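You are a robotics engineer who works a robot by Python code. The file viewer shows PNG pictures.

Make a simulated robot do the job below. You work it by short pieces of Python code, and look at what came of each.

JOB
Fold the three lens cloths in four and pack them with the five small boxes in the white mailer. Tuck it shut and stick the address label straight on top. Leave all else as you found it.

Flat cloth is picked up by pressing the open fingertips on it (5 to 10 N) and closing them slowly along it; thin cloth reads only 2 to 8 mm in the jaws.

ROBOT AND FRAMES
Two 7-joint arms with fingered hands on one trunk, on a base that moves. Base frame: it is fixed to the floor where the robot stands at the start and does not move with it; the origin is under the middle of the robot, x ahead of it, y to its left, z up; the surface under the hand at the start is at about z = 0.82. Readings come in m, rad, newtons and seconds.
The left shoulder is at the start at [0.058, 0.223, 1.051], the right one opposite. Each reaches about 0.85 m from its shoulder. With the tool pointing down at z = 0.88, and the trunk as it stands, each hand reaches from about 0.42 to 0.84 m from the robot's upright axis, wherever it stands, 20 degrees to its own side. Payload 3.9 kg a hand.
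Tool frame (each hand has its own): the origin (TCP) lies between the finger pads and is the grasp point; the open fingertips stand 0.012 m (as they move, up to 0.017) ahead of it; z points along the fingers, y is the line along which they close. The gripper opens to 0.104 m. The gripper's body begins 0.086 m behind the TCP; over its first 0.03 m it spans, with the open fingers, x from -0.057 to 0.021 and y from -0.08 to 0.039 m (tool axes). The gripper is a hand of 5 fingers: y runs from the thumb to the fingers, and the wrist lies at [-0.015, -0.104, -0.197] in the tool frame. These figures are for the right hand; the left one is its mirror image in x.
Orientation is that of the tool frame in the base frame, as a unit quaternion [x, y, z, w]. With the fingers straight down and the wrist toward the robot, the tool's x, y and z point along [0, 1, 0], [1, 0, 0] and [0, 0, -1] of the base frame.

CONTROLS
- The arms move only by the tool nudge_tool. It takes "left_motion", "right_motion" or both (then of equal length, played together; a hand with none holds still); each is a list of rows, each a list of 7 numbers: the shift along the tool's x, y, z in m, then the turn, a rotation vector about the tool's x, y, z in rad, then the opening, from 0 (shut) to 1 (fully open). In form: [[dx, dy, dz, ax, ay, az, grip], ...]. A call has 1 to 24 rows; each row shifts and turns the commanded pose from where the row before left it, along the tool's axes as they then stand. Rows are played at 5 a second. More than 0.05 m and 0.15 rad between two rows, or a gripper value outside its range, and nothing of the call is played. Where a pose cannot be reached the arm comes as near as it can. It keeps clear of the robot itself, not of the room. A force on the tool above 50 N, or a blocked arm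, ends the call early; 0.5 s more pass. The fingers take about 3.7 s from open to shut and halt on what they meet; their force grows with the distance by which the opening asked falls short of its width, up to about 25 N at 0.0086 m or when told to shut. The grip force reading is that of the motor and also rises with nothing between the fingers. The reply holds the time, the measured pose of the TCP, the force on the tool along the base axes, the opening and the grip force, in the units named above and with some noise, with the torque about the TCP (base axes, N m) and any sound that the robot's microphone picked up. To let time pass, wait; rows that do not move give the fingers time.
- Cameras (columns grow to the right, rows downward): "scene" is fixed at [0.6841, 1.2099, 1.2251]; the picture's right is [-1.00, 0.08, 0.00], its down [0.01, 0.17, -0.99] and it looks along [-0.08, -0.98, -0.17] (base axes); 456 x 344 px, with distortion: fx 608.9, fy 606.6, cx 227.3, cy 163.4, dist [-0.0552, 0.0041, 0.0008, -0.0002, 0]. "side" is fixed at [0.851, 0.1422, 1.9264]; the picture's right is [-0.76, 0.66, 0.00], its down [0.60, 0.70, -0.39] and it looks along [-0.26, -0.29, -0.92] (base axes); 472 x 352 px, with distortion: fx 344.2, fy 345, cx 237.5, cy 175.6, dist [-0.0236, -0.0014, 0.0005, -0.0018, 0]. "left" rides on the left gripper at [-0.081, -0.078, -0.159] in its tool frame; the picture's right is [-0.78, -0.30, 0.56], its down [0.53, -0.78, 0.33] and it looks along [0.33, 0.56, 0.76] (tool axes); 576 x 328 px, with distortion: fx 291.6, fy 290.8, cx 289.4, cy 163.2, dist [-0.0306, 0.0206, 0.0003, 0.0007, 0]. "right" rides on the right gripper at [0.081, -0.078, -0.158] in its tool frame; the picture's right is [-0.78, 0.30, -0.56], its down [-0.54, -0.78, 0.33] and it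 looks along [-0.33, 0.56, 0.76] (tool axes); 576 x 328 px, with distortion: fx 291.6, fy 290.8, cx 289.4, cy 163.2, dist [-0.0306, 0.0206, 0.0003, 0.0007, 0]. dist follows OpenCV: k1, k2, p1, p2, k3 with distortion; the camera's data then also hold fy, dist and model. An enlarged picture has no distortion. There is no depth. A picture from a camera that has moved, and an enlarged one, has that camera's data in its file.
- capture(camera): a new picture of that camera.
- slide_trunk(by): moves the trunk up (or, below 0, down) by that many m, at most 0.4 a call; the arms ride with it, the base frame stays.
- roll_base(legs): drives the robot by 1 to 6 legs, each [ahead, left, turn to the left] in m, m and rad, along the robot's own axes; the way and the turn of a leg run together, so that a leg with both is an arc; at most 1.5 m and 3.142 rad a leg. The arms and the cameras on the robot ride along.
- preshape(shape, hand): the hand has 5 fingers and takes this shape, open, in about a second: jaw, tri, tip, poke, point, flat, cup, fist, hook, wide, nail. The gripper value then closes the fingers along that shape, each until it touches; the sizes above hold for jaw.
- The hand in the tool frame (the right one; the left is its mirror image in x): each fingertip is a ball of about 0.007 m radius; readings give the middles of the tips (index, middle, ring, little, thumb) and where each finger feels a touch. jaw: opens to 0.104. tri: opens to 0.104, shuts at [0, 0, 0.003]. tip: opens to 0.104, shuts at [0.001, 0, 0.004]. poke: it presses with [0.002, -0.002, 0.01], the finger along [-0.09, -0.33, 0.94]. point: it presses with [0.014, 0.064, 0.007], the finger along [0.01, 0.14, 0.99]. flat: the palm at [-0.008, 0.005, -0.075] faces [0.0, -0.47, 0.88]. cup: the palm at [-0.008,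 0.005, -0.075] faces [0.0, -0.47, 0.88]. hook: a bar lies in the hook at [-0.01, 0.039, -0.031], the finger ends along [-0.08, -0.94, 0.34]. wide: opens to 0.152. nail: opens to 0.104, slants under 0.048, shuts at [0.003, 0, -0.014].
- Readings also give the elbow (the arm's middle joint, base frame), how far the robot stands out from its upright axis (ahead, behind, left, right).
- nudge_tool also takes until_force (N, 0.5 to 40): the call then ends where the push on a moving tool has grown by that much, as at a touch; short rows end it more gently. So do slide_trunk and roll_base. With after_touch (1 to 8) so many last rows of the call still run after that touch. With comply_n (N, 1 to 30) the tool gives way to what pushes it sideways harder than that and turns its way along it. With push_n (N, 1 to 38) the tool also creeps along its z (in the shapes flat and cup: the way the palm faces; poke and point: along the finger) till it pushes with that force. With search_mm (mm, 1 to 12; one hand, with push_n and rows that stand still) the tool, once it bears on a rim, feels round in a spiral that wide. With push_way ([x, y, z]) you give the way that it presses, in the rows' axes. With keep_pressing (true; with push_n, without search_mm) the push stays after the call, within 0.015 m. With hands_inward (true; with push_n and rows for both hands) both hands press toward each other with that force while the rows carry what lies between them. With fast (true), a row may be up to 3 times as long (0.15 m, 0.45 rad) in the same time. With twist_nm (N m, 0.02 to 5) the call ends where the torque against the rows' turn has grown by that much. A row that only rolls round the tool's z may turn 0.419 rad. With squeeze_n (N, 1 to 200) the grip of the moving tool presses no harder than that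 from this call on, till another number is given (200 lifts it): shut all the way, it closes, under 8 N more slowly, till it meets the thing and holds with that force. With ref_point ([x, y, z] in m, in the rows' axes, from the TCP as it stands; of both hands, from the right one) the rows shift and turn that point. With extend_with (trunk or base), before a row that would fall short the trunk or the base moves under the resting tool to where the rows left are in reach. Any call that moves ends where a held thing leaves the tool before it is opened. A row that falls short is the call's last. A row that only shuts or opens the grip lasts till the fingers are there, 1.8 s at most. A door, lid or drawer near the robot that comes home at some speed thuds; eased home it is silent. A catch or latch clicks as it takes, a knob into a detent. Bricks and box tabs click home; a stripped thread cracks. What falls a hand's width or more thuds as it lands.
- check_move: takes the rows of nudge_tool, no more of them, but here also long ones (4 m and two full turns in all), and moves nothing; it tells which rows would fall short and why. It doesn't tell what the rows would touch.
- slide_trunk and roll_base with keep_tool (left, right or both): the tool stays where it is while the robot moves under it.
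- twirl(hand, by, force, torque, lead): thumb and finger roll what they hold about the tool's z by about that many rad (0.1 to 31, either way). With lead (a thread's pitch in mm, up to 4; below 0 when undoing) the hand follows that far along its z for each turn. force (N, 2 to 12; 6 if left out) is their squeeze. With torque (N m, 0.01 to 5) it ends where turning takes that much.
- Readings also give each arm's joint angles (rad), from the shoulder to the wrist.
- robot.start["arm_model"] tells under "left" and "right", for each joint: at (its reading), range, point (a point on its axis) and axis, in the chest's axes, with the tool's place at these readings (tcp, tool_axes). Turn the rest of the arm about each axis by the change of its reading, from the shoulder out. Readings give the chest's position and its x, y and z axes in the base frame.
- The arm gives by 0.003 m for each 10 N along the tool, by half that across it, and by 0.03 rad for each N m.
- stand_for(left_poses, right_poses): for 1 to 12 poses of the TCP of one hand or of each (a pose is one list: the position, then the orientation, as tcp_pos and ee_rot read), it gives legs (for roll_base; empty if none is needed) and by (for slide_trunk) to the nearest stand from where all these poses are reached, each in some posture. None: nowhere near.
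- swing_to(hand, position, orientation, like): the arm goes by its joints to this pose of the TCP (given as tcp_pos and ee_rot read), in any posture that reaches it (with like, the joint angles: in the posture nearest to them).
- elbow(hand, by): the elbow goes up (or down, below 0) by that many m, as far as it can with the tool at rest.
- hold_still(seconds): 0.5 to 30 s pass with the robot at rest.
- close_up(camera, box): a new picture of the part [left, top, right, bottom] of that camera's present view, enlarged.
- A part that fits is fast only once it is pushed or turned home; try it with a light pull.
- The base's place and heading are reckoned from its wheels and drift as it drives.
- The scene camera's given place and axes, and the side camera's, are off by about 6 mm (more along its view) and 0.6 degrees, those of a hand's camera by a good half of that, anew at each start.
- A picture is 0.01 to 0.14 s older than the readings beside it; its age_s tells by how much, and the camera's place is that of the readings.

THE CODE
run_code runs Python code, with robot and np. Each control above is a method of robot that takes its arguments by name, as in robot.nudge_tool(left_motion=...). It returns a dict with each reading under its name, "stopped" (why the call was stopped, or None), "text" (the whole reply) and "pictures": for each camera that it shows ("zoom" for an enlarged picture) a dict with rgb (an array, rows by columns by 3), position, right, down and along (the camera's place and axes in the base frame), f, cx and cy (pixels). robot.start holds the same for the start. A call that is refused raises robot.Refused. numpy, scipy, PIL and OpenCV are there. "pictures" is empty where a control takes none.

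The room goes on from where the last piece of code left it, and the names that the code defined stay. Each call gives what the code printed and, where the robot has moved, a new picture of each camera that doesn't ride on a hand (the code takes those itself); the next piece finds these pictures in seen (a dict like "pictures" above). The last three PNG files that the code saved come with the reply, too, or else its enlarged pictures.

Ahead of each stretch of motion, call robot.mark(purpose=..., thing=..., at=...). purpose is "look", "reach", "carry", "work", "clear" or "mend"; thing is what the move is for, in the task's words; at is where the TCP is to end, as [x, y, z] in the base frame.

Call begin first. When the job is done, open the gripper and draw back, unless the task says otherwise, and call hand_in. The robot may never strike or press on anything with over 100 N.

Request:
begin()

```text
The code runs in /workdir/runs/start0.
time: 0.0
left_tcp_pos: [0.3919, 0.398, 1.047]
left_ee_rot: [0.708, 0.706, 0.002, 0.001]
left_ft_force: [0.0, 0.0, 0.0]
left_moment: [0.0, 0.0, 0.0]
left_grip_width: 0.1036
left_grasp_force: 0.1
left_shape: jaw
left_fingertips: [[-0.0063, 0.0586, 0.0036], [0.0113, 0.0584, 0.004], [0.0273, 0.0598, -0.0003], [0.043, 0.0569, -0.0189], [0.0001, -0.0597, 0.0014]]
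left_joint angles: [1.478, 1.518, -0.583, 2.077, 1.574, -1.662, 0.536]
left_elbow: [0.089, 0.55, 1.06]
right_tcp_pos: [0.3985, -0.3065, 1.0231]
right_ee_rot: [0.707, 0.707, 0.0, 0.0]
right_ft_force: [0.0, 0.0, 0.0]
right_moment: [0.0, 0.0, 0.0]
right_grip_width: 0.1037
right_grasp_force: 0.0
right_shape: jaw
right_fingertips: [[0.0058, 0.0583, 0.003], [-0.011, 0.0585, 0.0042], [-0.0282, 0.0589, -0.0005], [-0.0431, 0.0563, -0.0183], [0.0001, -0.059, 0.002]]
right_joint angles: [0.318, 2.101, 0.241, 2.255, 1.766, -1.049, 0.829]
right_elbow: [0.051, -0.503, 1.222]
trunk travel left (down, up): [-0.175, 0.216]
robot x, y, heading: [-0.0004, 0.0003, -0.001]
stands out: [0.47, 0.42, 0.62, 0.58]
chest position: [0.0181, 0.0004, 1.0573]
chest axes: [[0.9862, -0.0001, -0.1659], [0.0, 1.0, -0.0004], [0.1659, 0.0004, 0.9862]]
at 0 s; pictures: scene, side
```

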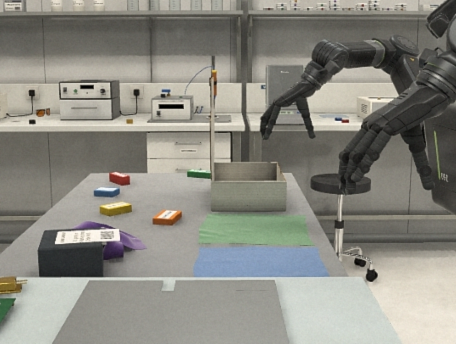

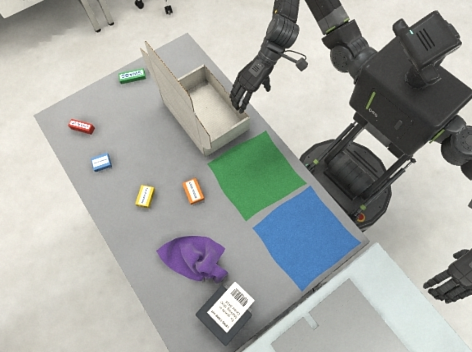

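```python
import os
from PIL import Image
print(os.getcwd(), os.listdir('.'))
print(robot.start.keys())
for k,v in robot.start['pictures'].items():
    print(k, {a:(b if a!='rgb' else b.shape) for a,b in v.items()})
print(robot.start['arm_model'])
def save(p,name,scale=1):
    im=Image.fromarray(p['rgb'] if isinstance(p,dict) else p)
    if scale!=1: im=im.resize((int(im.width*scale),int(im.height*scale)),Image.LANCZOS)
    im.save(name)
r=robot.close_up(camera='side',box=[110,30,270,170]); print(r['text']); z1=r['pictures']['zoom']; print({a:(b if a!='rgb' else b.shape) for a,b in z1.items()})
r=robot.close_up(camera='side',box=[140,220,300,350]); z2=r['pictures']['zoom']
r=robot.close_up(camera='scene',box=[170,40,330,230]); z3=r['pictures']['zoom']
save(z1,'z1.png');save(z2,'z2.png');save(z3,'z3.png')
```

```text
/workdir/runs/start0 ['now.json', '.link', '.new', '.mark', '.shown', 'printed.txt', 'pics']
dict_keys(['stopped', 'text', 'time', 'left_tcp_pos', 'left_ee_rot', 'left_ft_force', 'left_moment', 'left_grip_width', 'left_grasp_force', 'left_shape', 'left_fingertips', 'left_joint angles', 'left_elbow', 'right_tcp_pos', 'right_ee_rot', 'right_ft_force', 'right_moment', 'right_grip_width', 'right_grasp_force', 'right_shape', 'right_fingertips', 'right_joint angles', 'right_elbow', 'trunk travel left (down, up)', 'robot x, y, heading', 'stands out', 'chest position', 'chest axes', 'pictures', 'arm_model'])
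scene {'position': array([0.6841, 1.2099, 1.2251]), 'right': array([-0.9968,  0.0801,  0.    ]), 'down': array([ 0.0136,  0.1695, -0.9854]), 'along': array([-0.079 , -0.9823, -0.17  ]), 'f': 608.9, 'cx': 227.3, 'cy': 163.4, 'fy': 606.6, 'dist': array([-0.0552,  0.0041,  0.0008, -0.0002,  0.    ]), 'model': 'radial', 'age_s': 0.122, 'rgb': (344, 456, 3)}
right {'position': array([ 0.3198, -0.225 ,  1.181 ]), 'right': array([ 0.2957, -0.7756,  0.5577]), 'down': array([-0.7765, -0.5352, -0.3326]), 'along': array([ 0.5564, -0.3347, -0.7605]), 'f': 291.6, 'cx': 289.4, 'cy': 163.2, 'fy': 290.8, 'dist': array([-0.0306,  0.0206,  0.0003,  0.0007,  0.    ]), 'model': 'radial', 'age_s': 0.094, 'rgb': (328, 576, 3)}
left {'position': array([0.3129, 0.3178, 1.2053]), 'right': array([-0.2957, -0.7749, -0.5585]), 'down': array([-0.7746,  0.5367, -0.3346]), 'along': array([ 0.559 ,  0.3336, -0.759 ]), 'f': 291.6, 'cx': 289.4, 'cy': 163.2, 'fy': 290.8, 'dist': array([-0.0306,  0.0206,  0.0003,  0.0007,  0.    ]), 'model': 'radial', 'age_s': 0.113, 'rgb': (328, 576, 3)}
side {'position': array([0.851 , 0.1422, 1.9264]), 'right': array([-0.755 ,  0.6558,  0.    ]), 'down': array([ 0.6039,  0.6952, -0.3898]), 'along': array([-0.2556, -0.2943, -0.9209]), 'f': 344.2, 'cx': 237.5, 'cy': 175.6, 'fy': 345.0, 'dist': array([-0.0236, -0.0014,  0.0005, -0.0018,  0.    ]), 'model': 'radial', 'age_s': 0.109, 'rgb': (352, 472, 3)}
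{'left': {'at': [1.47882, 1.51774, -0.58259, 2.07729, 1.57341, -1.6619, 0.53547], 'range': [[-1.15192, 2.96706], [-0.40143, 2.56563], [-2.56563, 2.56563], [0.03491, 2.51327], [-2.86234, 2.86234], [-2.00713, 2.00713], [-3.00197, 3.00197]], 'point': [[0.0399, 0.1531, 0.0007], [0.0399, 0.2227, 0.0007], [0.045, 0.3208, 0.0002], [0.0696, 0.5492, 0.0148], [0.1269, 0.517, 0.0886], [0.2338, 0.4121, 0.2295], [0.2739, 0.4121, 0.1918]], 'axis': [[0.0001, -1.0, -0.0004], [0.0918, -0.0004, 0.9958], [-0.0528, -0.9986, 0.0045], [0.7798, -0.044, -0.6245], [-0.5199, 0.5102, -0.6851], [-0.3509, -0.8588, -0.3733], [-0.7283, -0.0002, 0.6852]], 'slides': [False, False, False, False, False, False, False], 'tcp': [0.3701, 0.3972, 0.0528], 'tool_axes': [[0.0015, 1.0, 0.002], [0.9856, -0.0018, 0.1693], [0.1693, 0.0017, -0.9856]]}, 'right': {'at': [0.31817, 2.10138, 0.2412, 2.25514, 1.76575, -1.04912, 0.82816], 'range': [[-1.15192, 2.96706], [-0.40143, 2.56563], [-2.56563, 2.56563], [0.03491, 2.51327], [-2.86234, 2.86234], [-2.00713, 2.00713], [-3.00197, 3.00197]], 'point': [[0.0399, -0.1539, 0.0005], [0.0399, -0.2234, 0.0005], [0.0243, -0.3082, 0.0477], [0.0052, -0.5036, 0.1679], [0.0876, -0.4537, 0.1897], [0.2449, -0.3223, 0.2069], [0.2848, -0.3223, 0.1691]], 'axis': [[0.0001, -1.0, -0.0004], [-0.9498, 0.0001, -0.3128], [-0.1583, -0.8627, 0.4804], [-0.4889, 0.4911, 0.7209], [0.7648, 0.6389, 0.0834], [0.5064, -0.676, 0.5353], [0.7265, 0.0002, -0.6871]], 'slides': [False, False, False, False, False, False, False], 'tcp': [0.3807, -0.3072, 0.0298], 'tool_axes': [[-0.0003, 1.0, 0.0], [0.986, 0.0003, 0.1667], [0.1667, 0.0, -0.986]]}}
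2.49 times; it has an f, cx and cy of its own
{'position': array([0.851 , 0.1422, 1.9264]), 'right': array([-0.755 ,  0.6558,  0.    ]), 'down': array([ 0.6039,  0.6952, -0.3898]), 'along': array([-0.2556, -0.2943, -0.9209]), 'f': 858.5, 'cx': 354.8, 'cy': 364.7, 'age_s': 0.109, 'rgb': (351, 472, 3)}
at 0 s; pictures: z1.png, z2.png, z3.png
```

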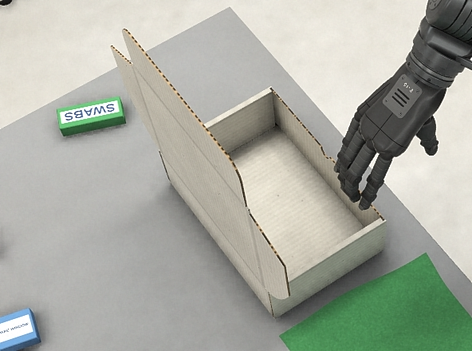

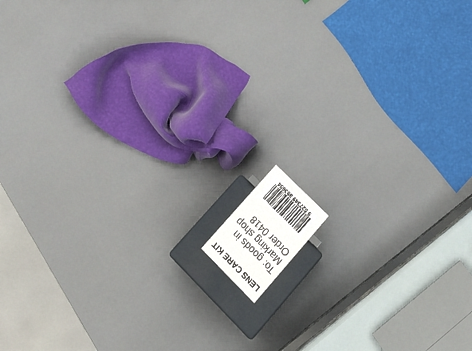

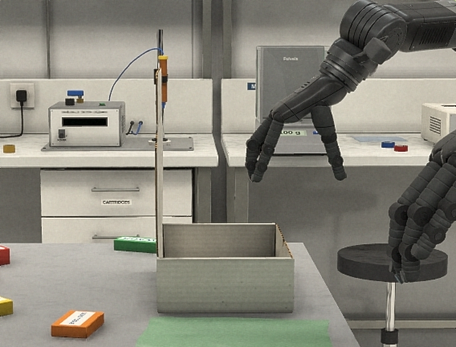

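```python
r=robot.capture(camera='right'); pr0=r['pictures']['right']; save(pr0,'a.png',2)
r=robot.capture(camera='left'); pl0=r['pictures']['left']; save(pl0,'b.png',2)
r=robot.capture(camera='side'); ps0=r['pictures']['side']; save(ps0,'c.png',2.5)
```

```text
at 0 s; pictures: a.png, b.png, c.png
```

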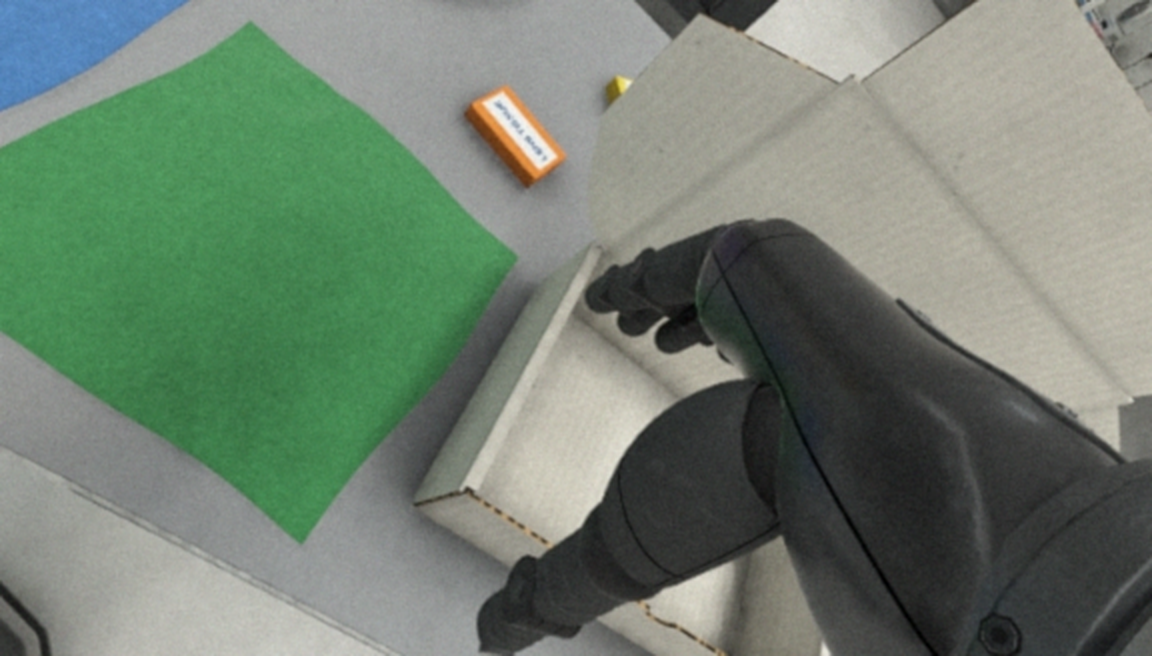

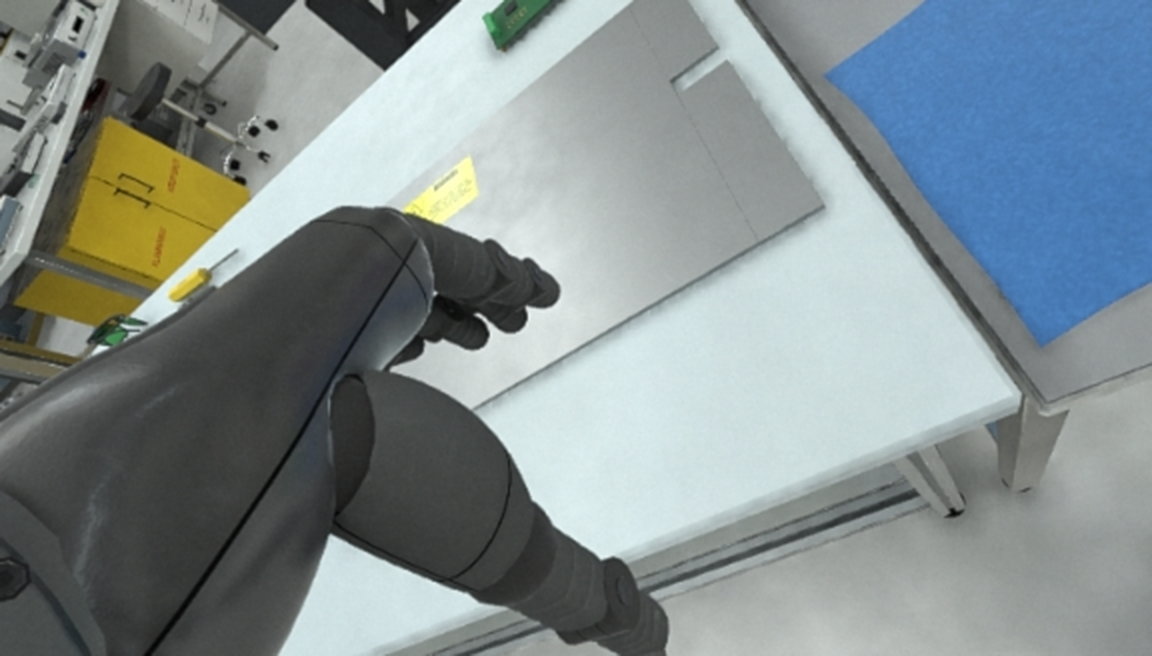

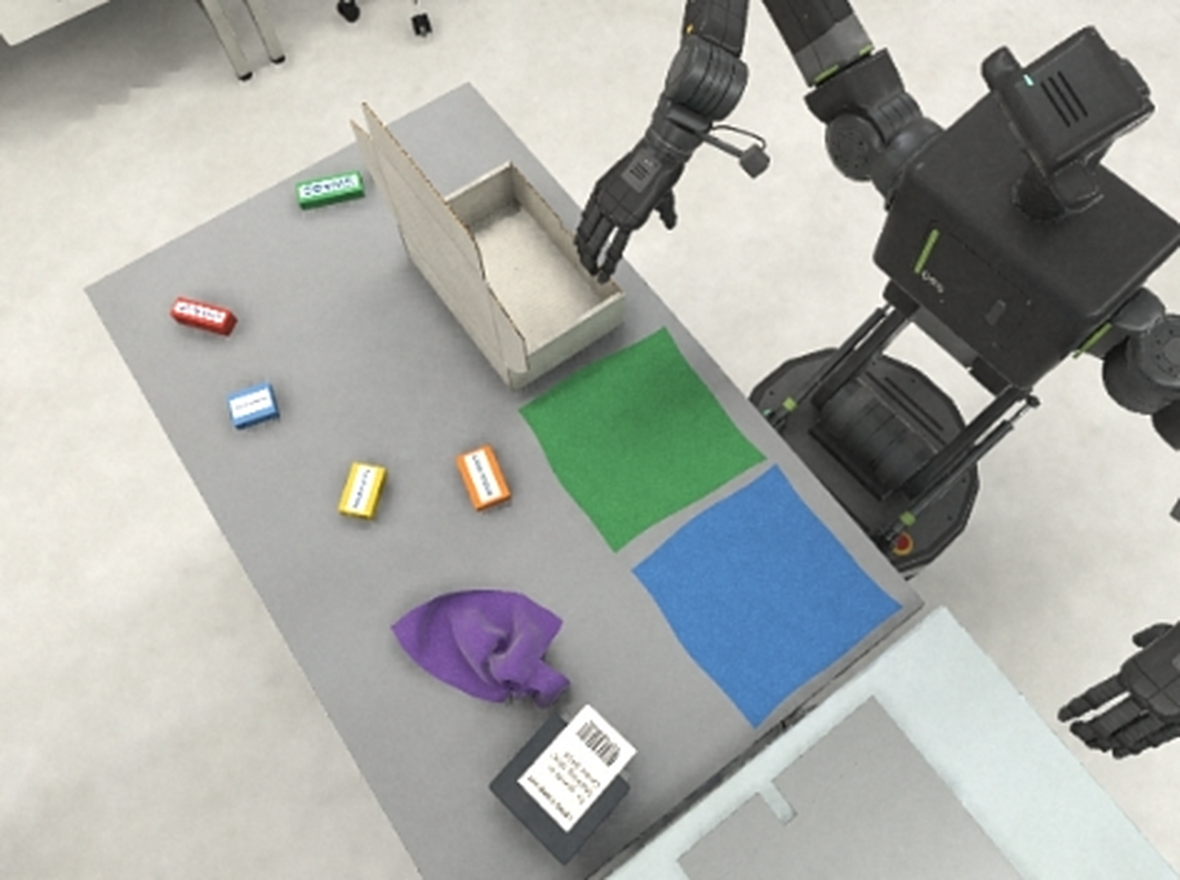

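```python
import cv2
from scipy.spatial.transform import Rotation as Rot
np.set_printoptions(precision=4,suppress=True,linewidth=160)
def Kmat(p): return np.array([[p['f'],0,p['cx']],[0,p.get('fy',p['f']),p['cy']],[0,0,1.]])
def Rcam(p): return np.array([p['right'],p['down'],p['along']],float)
def dist(p): return np.array(p['dist'],float) if 'dist' in p and p['dist'] is not None else np.zeros(5)
def ray(p,uv):
    x=cv2.undistortPoints(np.array(uv,float).reshape(1,1,2),Kmat(p),dist(p)).ravel()
    d=Rcam(p).T@np.array([x[0],x[1],1.]); return np.array(p['position'],float),d/np.linalg.norm(d)
def onz(p,uv,z):
    o,d=ray(p,uv); return o+d*(z-o[2])/d[2]
def proj(p,X):
    X=np.array(X,float).reshape(-1,3); Xc=(X-np.array(p['position']))@Rcam(p).T
    uv,_=cv2.projectPoints(Xc,np.zeros(3),np.zeros(3),Kmat(p),dist(p)); return uv.reshape(-1,2)
def tri(*obs):
    A=np.zeros((3,3));b=np.zeros(3);rs=[]
    for p,uv in obs:
        o,d=ray(p,uv);M=np.eye(3)-np.outer(d,d);A+=M;b+=M@o;rs.append((o,M))
    X=np.linalg.solve(A,b); return X,[round(float(np.linalg.norm(M@(X-o))),4) for o,M in rs]
def ortho(p,z,x0,x1,y0,y1,res=0.001,grid=0.05):
    # picture: up = +x, left = +y
    xs=np.arange(x1,x0,-res); ys=np.arange(y1,y0,-res)
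    X,Y=np.meshgrid(xs,ys,indexing='ij'); P=np.stack([X,Y,np.full_like(X,z)],-1).reshape(-1,3)
    Xc=(P-np.array(p['position']))@Rcam(p).T
    x=Xc[:,0]/Xc[:,2];y=Xc[:,1]/Xc[:,2];k=dist(p);r2=x*x+y*y
    rad=1+k[0]*r2+k[1]*r2*r2
    xd=x*rad+2*k[2]*x*y+k[3]*(r2+2*x*x);yd=y*rad+k[2]*(r2+2*y*y)+2*k[3]*x*y
    u=p['f']*xd+p['cx'];v=p.get('fy',p['f'])*yd+p['cy']
    u[(Xc[:,2]<=0)|(r2>2.5)]=-99
    im=cv2.remap(p['rgb'],u.reshape(X.shape).astype('f4'),v.reshape(X.shape).astype('f4'),cv2.INTER_CUBIC)
    if grid:
        im=im.copy();ov=im.copy()
        for gx in np.arange(np.ceil(x0/grid)*grid,x1,grid):
            r_=int(round((x1-gx)/res)); cv2.line(ov,(0,r_),(im.shape[1],r_),(255,255,0),1)
        for gy in np.arange(np.ceil(y0/grid)*grid,y1,grid):
            c_=int(round((y1-gy)/res)); cv2.line(ov,(c_,0),(c_,im.shape[0]),(255,255,0),1)
        im=cv2.addWeighted(ov,0.3,im,0.7,0)
        for gx in np.arange(np.ceil(x0/grid)*grid,x1,grid):
            r_=int(round((x1-gx)/res)); cv2.putText(im,'%.2f'%gx,(2,r_-2),0,0.4,(255,0,0),1)
        for gy in np.arange(np.ceil(y0/grid)*grid,y1,grid):
            c_=int(round((y1-gy)/res)); cv2.putText(im,'%.2f'%gy,(c_+2,12),0,0.4,(255,0,0),1)
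    return im
def zoom(cam,box):
    return robot.close_up(camera=cam,box=[int(b) for b in box])['pictures']['zoom']
zA=zoom('side',[130,35,215,100]); save(zA,'a.png',2.2)
zB=zoom('side',[175,95,260,160]); save(zB,'b.png',2.2)
zC=zoom('side',[170,55,255,120]); save(zC,'c.png',2.2)
```

```text
at 0 s; pictures: a.png, b.png, c.png
```

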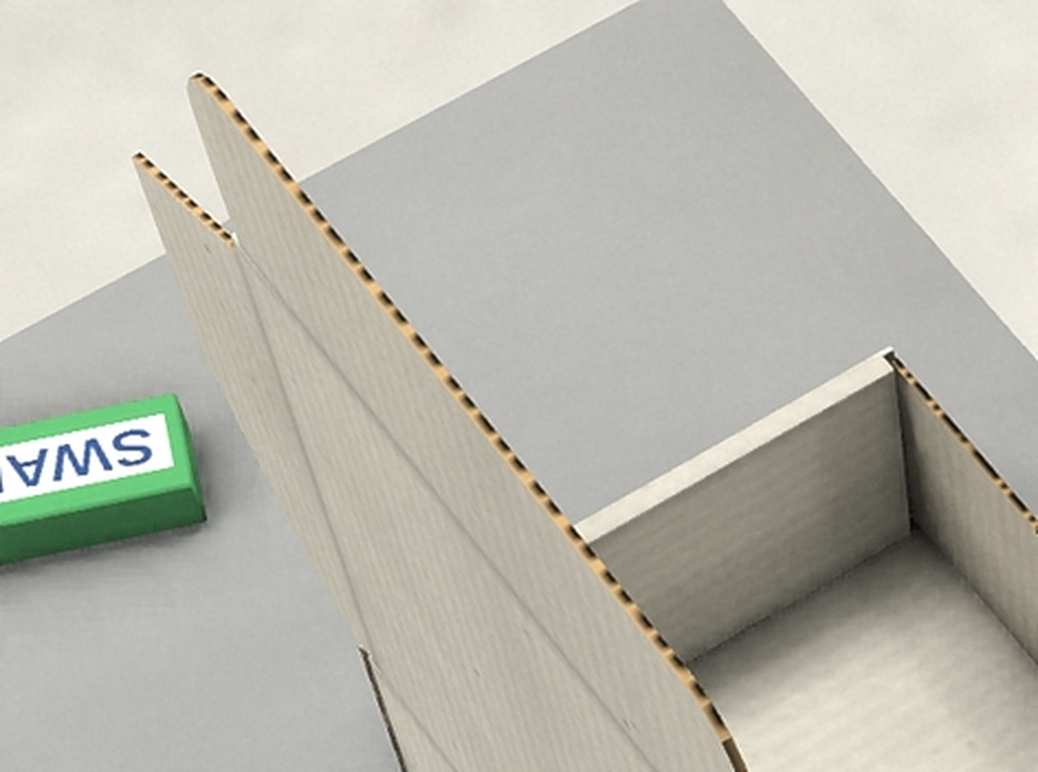

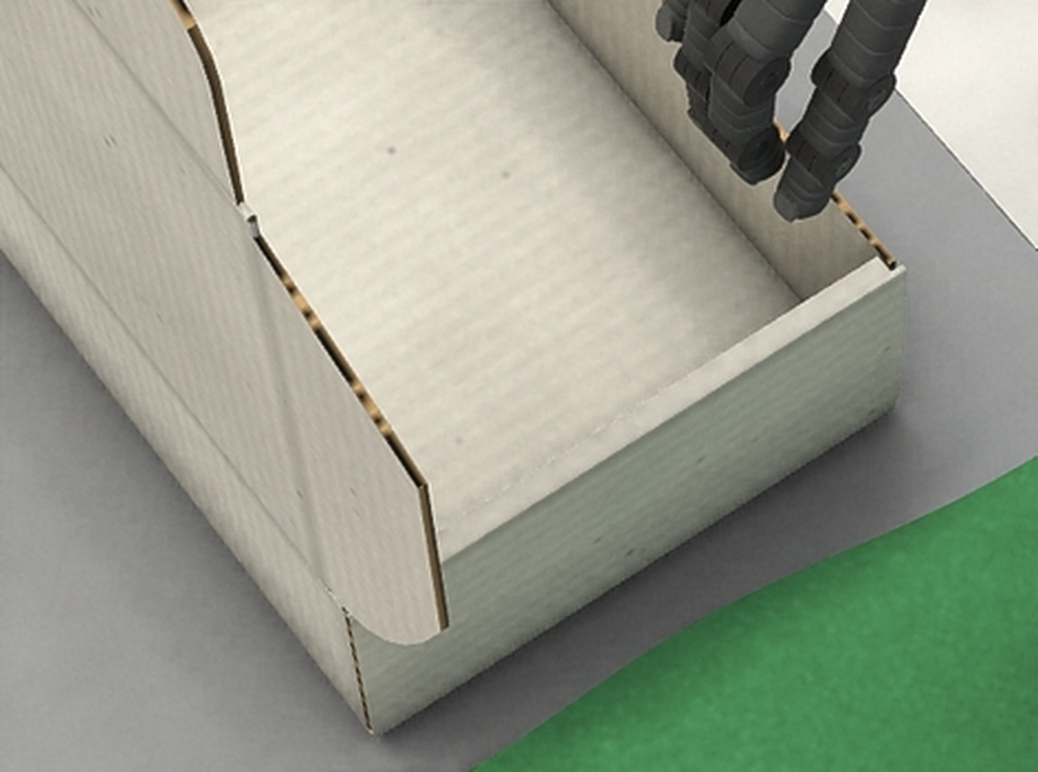

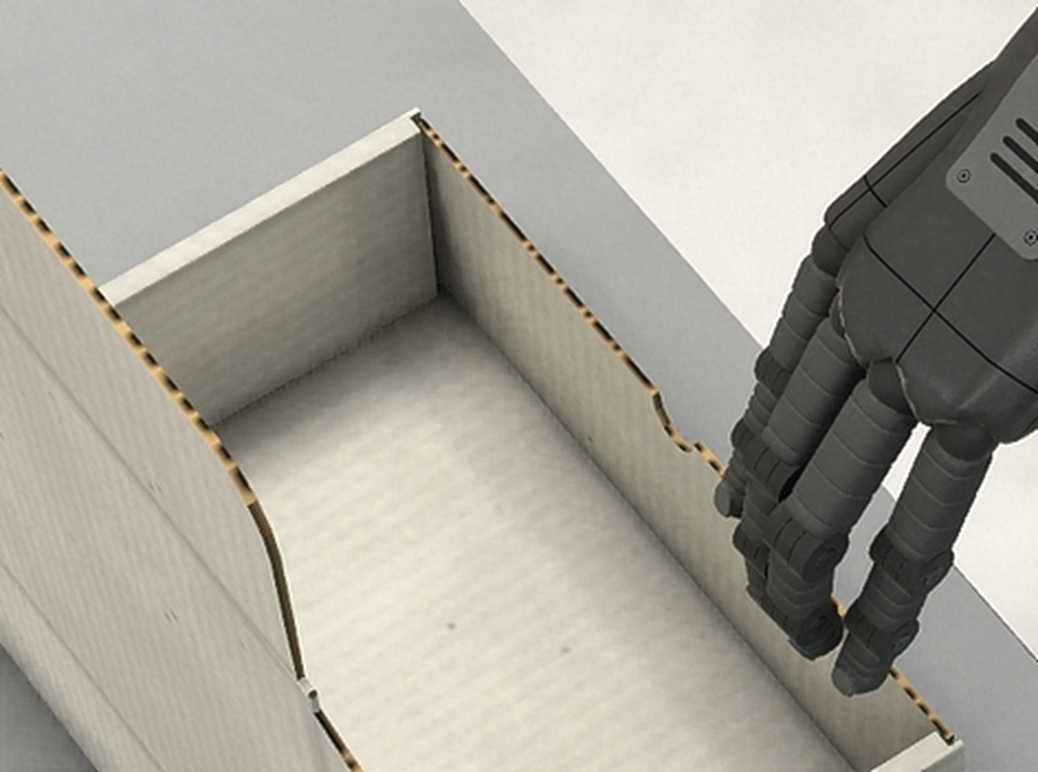

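```python
zD=zoom('scene',[200,150,295,222]); save(zD,'a.png',2.2)
zE=zoom('scene',[165,45,260,165]); save(zE,'b.png',2.2)
save(ortho(ps0,0.82,0.25,1.05,-0.7,0.35,res=0.0009),'c.png')
```

```text
at 0 s; pictures: a.png, b.png, c.png
```

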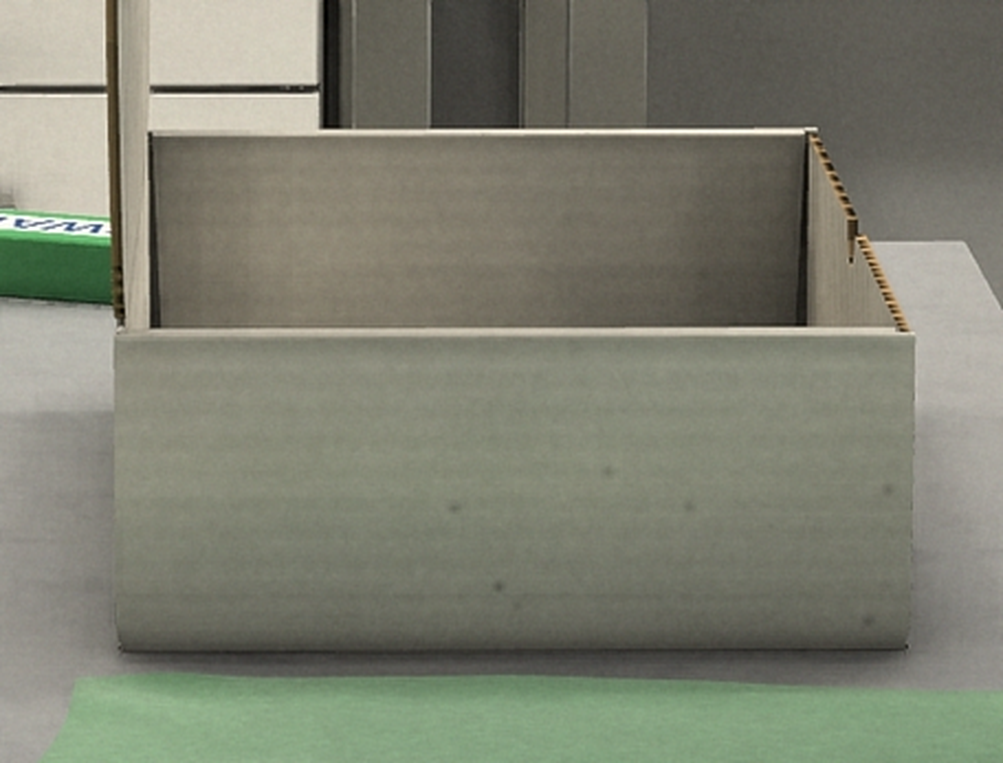

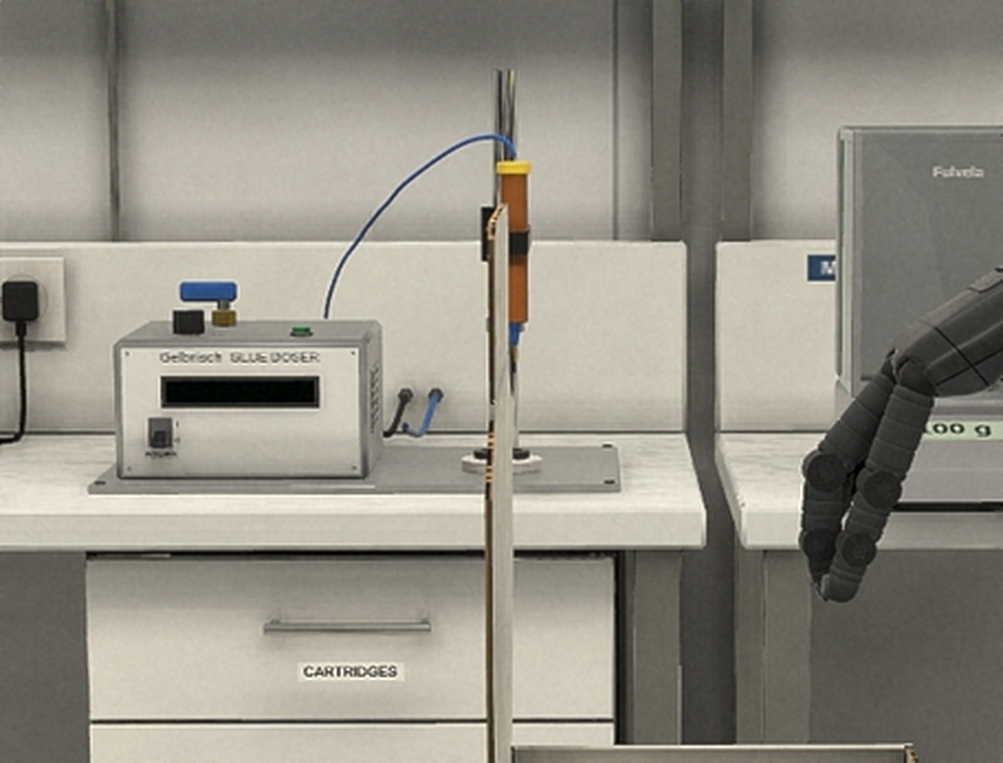

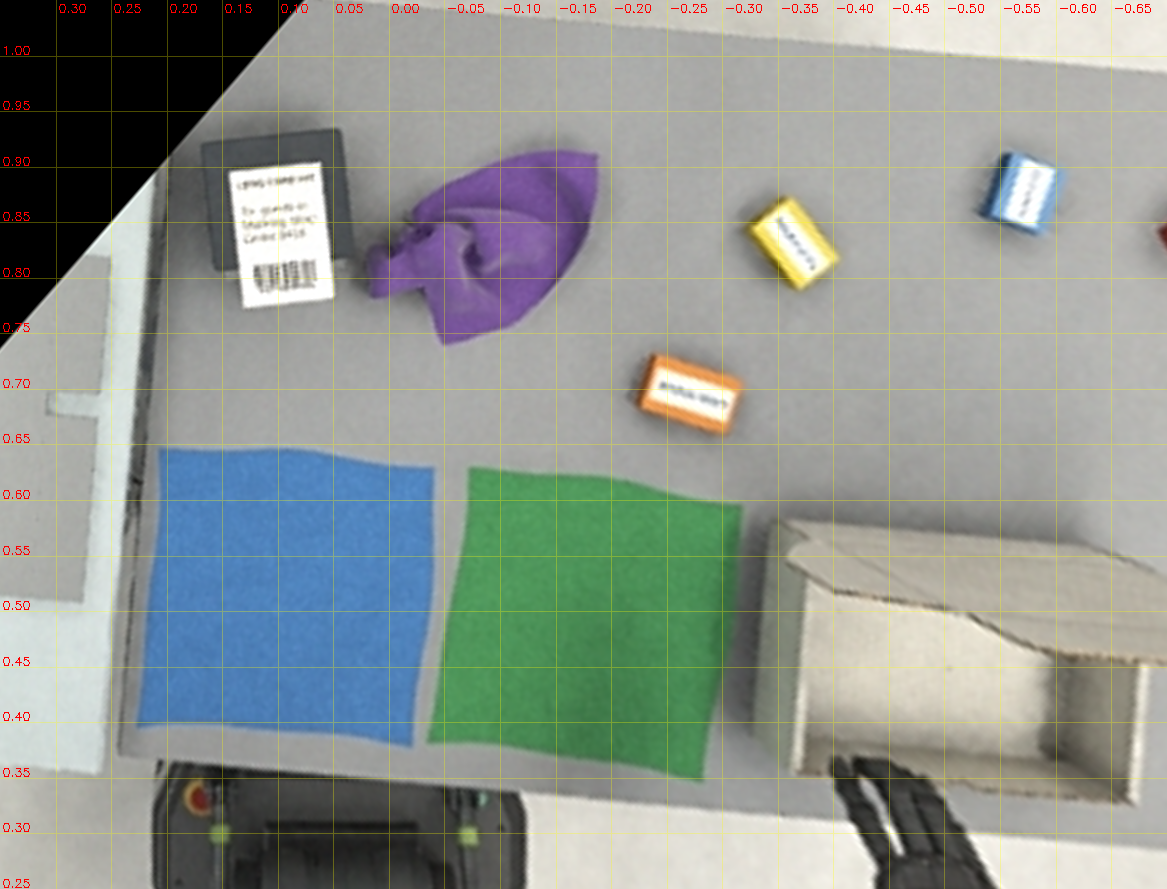

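```python
def s(uv,k): return ((uv[0]+0.5)/k-0.5,(uv[1]+0.5)/k-0.5)
for a,b in [((251,22),(616,552)),((518,258),(520,410)),((302,543),(665,327))]:
    print('green',tri((pr0,s(a,2)),(ps0,s(b,2.5))))
for a,b in [((826,78),(756,727)),((1042,346),(902,606))]:
    print('blue',tri((pl0,s(a,2)),(ps0,s(b,2.5))))
# mailer corners
print('front-left top',tri((zB,s((904,268),2.2)),(zD,s((914,334),2.2))), tri((zB,s((904,268),2.2)),(zD,s((914,334),2.2)),(pr0,s((466,489),2))))
print('front-left bot',tri((zB,s((897,408),2.2)),(zD,s((908,649),2.2))), tri((zB,s((897,408),2.2)),(zD,s((908,649),2.2)),(pr0,s((414,502),2))))
print('back-left bot',tri((zB,s((374,736),2.2)),(zD,s((120,650),2.2))))
print('front-right top',tri((zC,s((416,109),2.2)),(zD,s((816,128),2.2))))
zF=zoom('scene',[20,200,160,290]); save(zF,'a.png',2.2)
zG=zoom('side',[185,272,270,348]); save(zG,'b.png',2.2)
zH=zoom('side',[150,225,240,292]); save(zH,'c.png',2.2)
```

```text
green (array([ 0.6307, -0.0709,  0.8294]), [0.0017, 0.0017])
green (array([ 0.5964, -0.3101,  0.8318]), [0.0001, 0.0001])
green (array([ 0.356 , -0.2725,  0.8401]), [0.0008, 0.0008])
blue (array([0.6482, 0.2121, 0.8309]), [0.0057, 0.0057])
blue (array([0.4023, 0.2303, 0.8306]), [0.0049, 0.0049])
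front-left top (array([ 0.4019, -0.3169,  0.9132]), [0.0059, 0.0059]) (array([ 0.4004, -0.3182,  0.9118]), [0.0052, 0.0067, 0.0018])
front-left bot (array([ 0.4017, -0.3168,  0.8337]), [0.0063, 0.0063]) (array([ 0.4011, -0.3182,  0.833 ]), [0.0062, 0.0065, 0.0009])
back-left bot (array([ 0.5944, -0.3351,  0.8325]), [0.0076, 0.0076])
front-right top (array([ 0.3794, -0.5985,  0.9168]), [0.0071, 0.0071])
at 0 s; pictures: a.png, b.png, c.png
```

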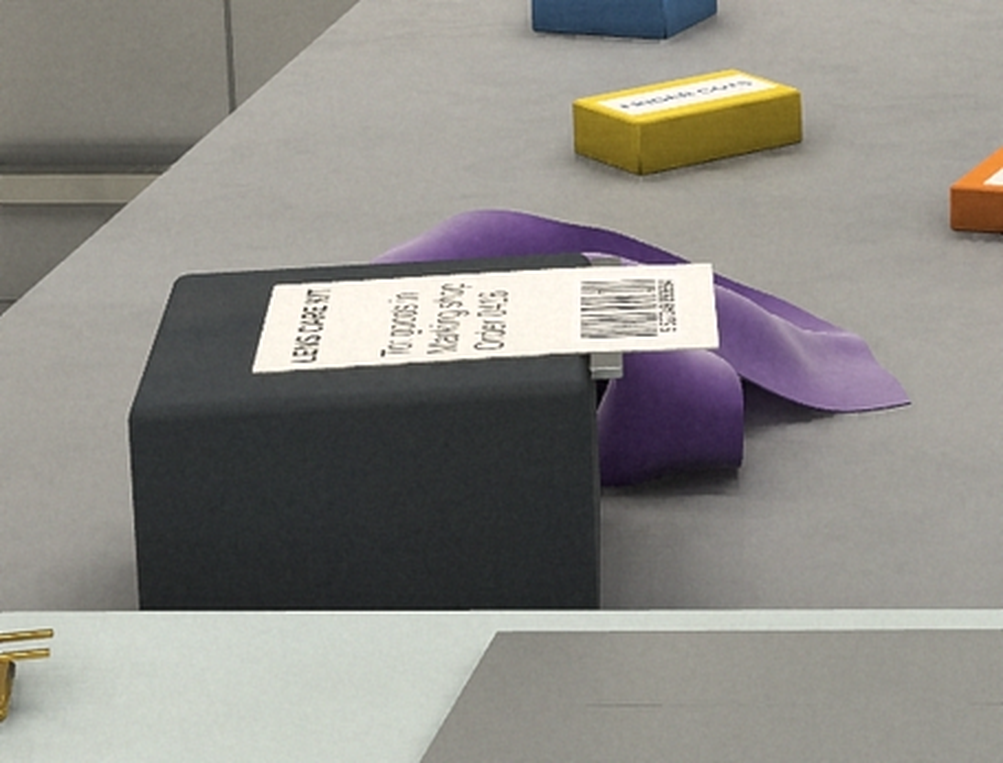

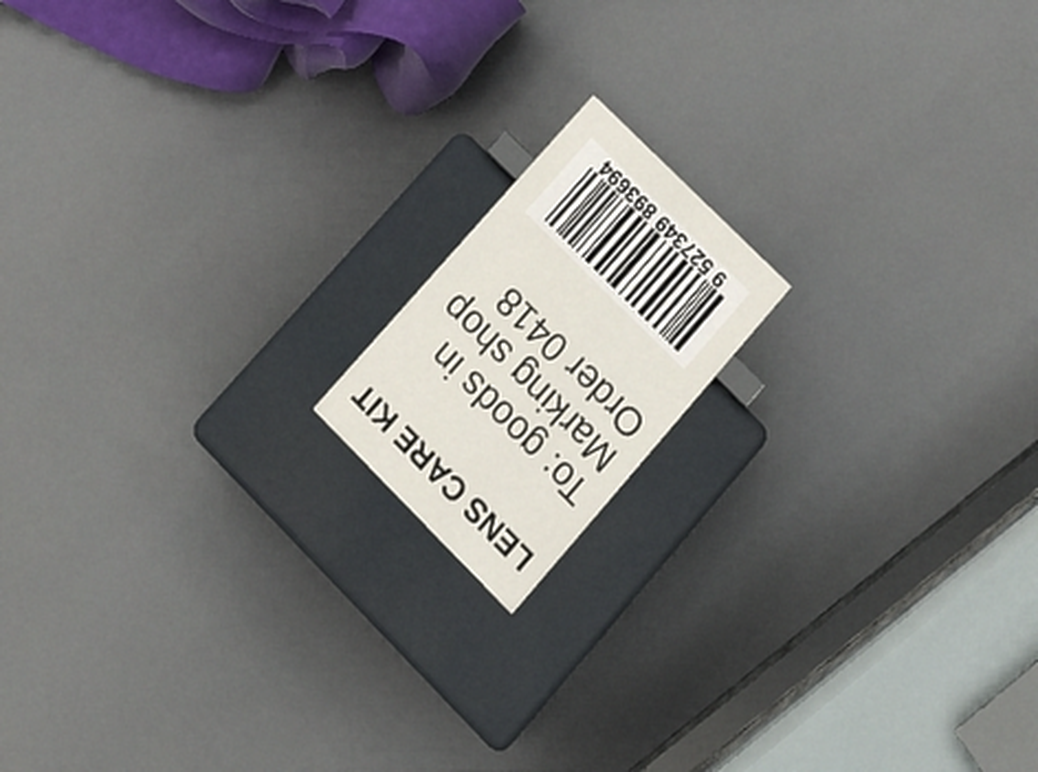

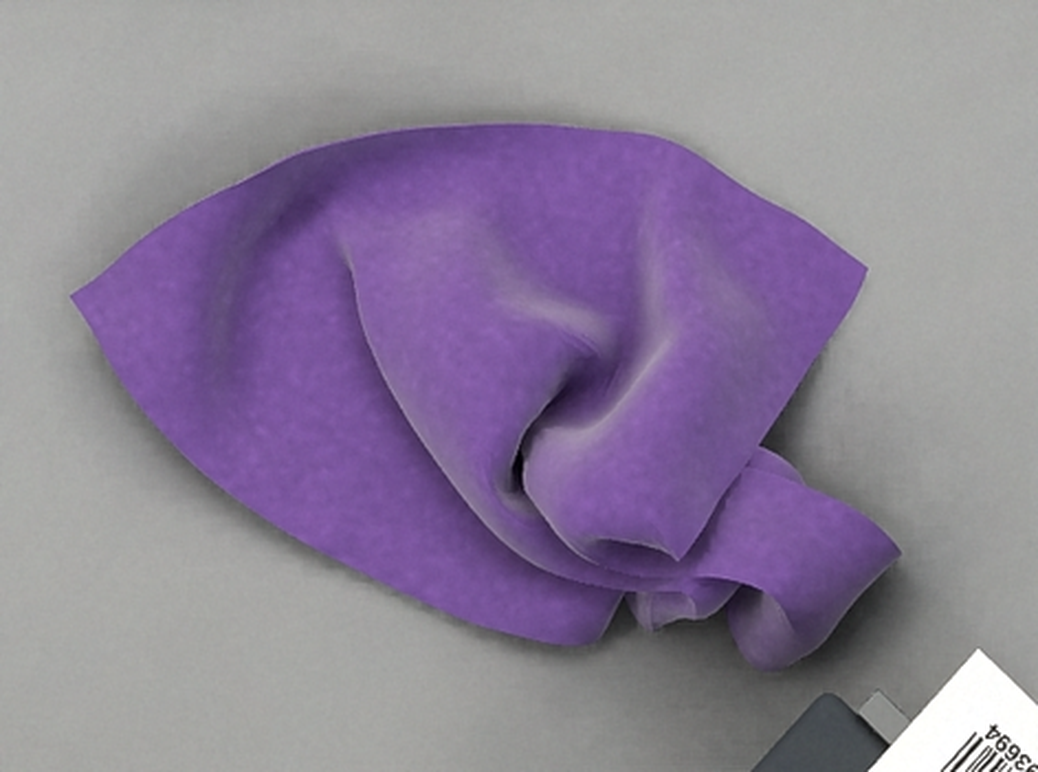

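```python
zI=zoom('side',[60,60,160,180]); save(zI,'a.png',2.2)
zJ=zoom('side',[125,160,215,225]); save(zJ,'b.png',2.2)
zK=zoom('scene',[85,160,215,235]); save(zK,'c.png',2.2)
```

```text
at 0 s; pictures: a.png, b.png, c.png
```

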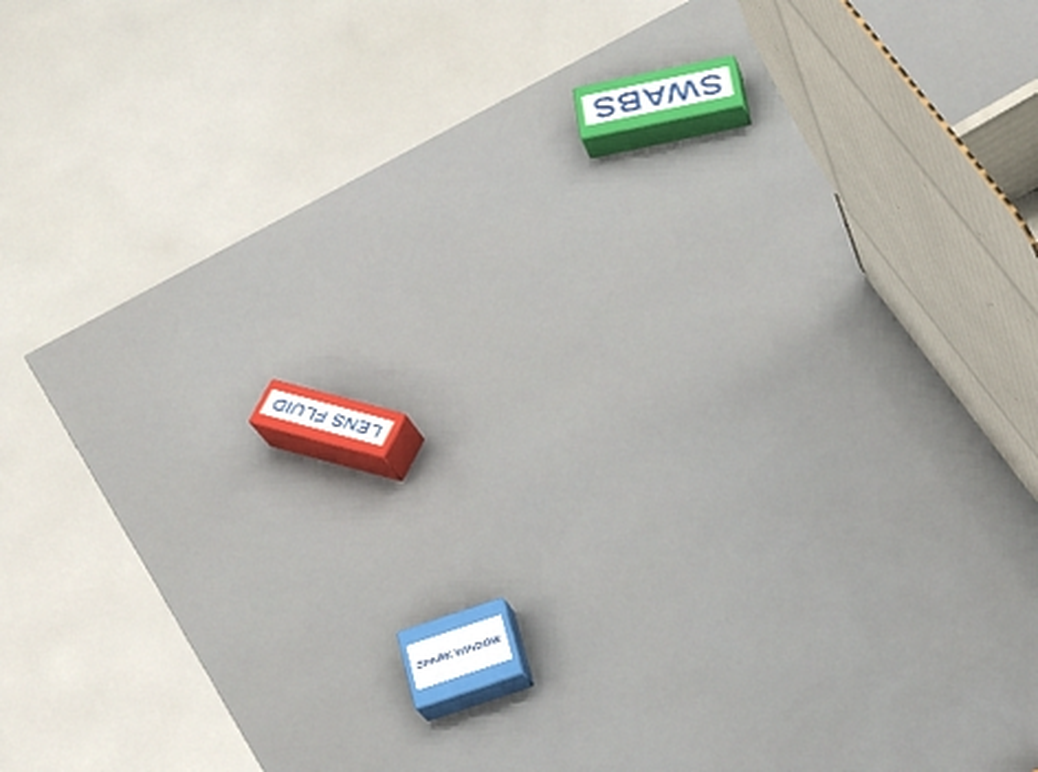

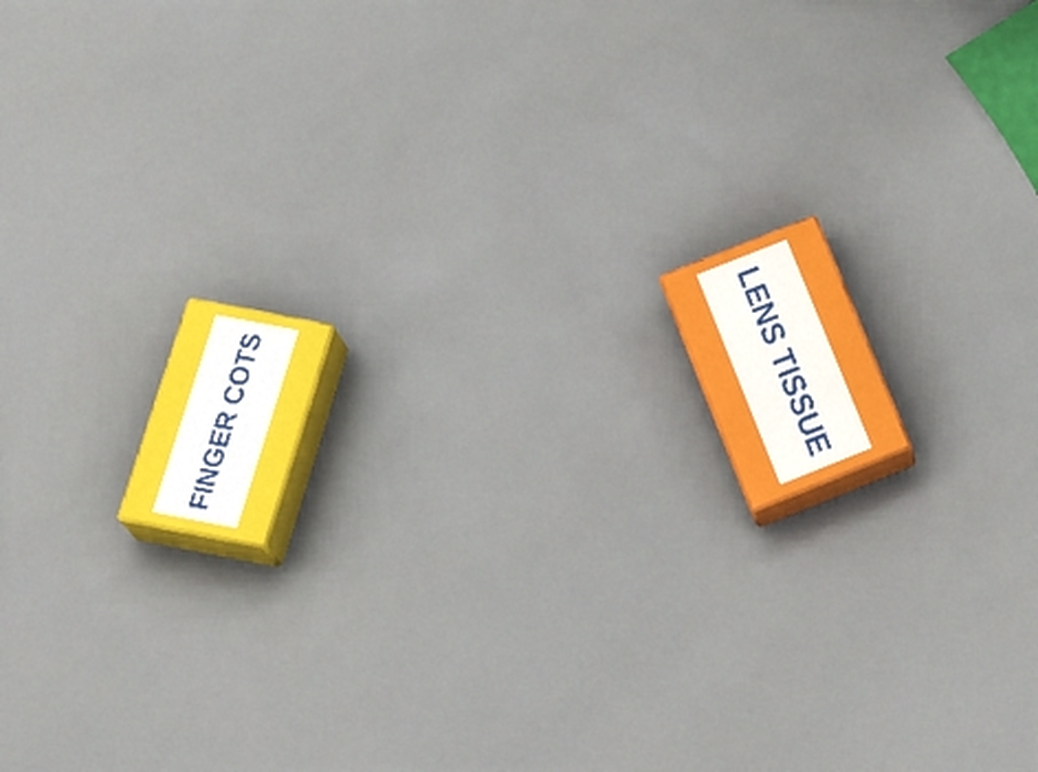

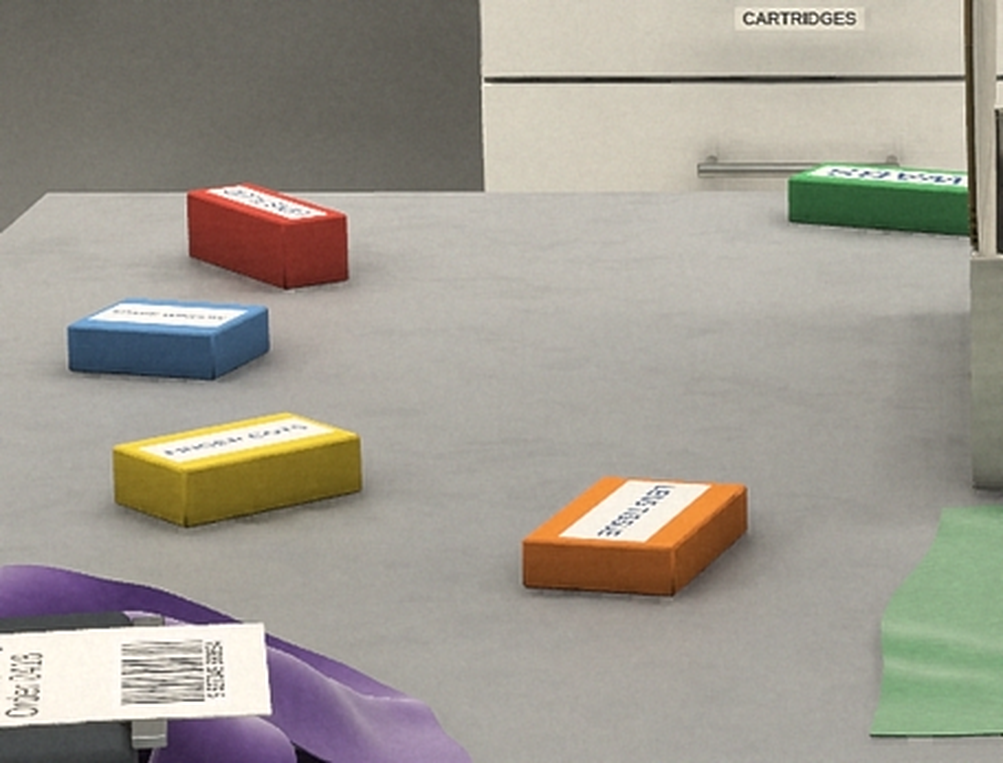

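```python
zL=zoom('side',[200,120,380,300]); save(zL,'a.png',2.5)
zM=zoom('scene',[180,195,350,290]); save(zM,'b.png',2.2)
zN=zoom('right',[280,0,576,230]); save(zN,'c.png',2.0)
```

```text
at 0 s; pictures: a.png, b.png, c.png
```

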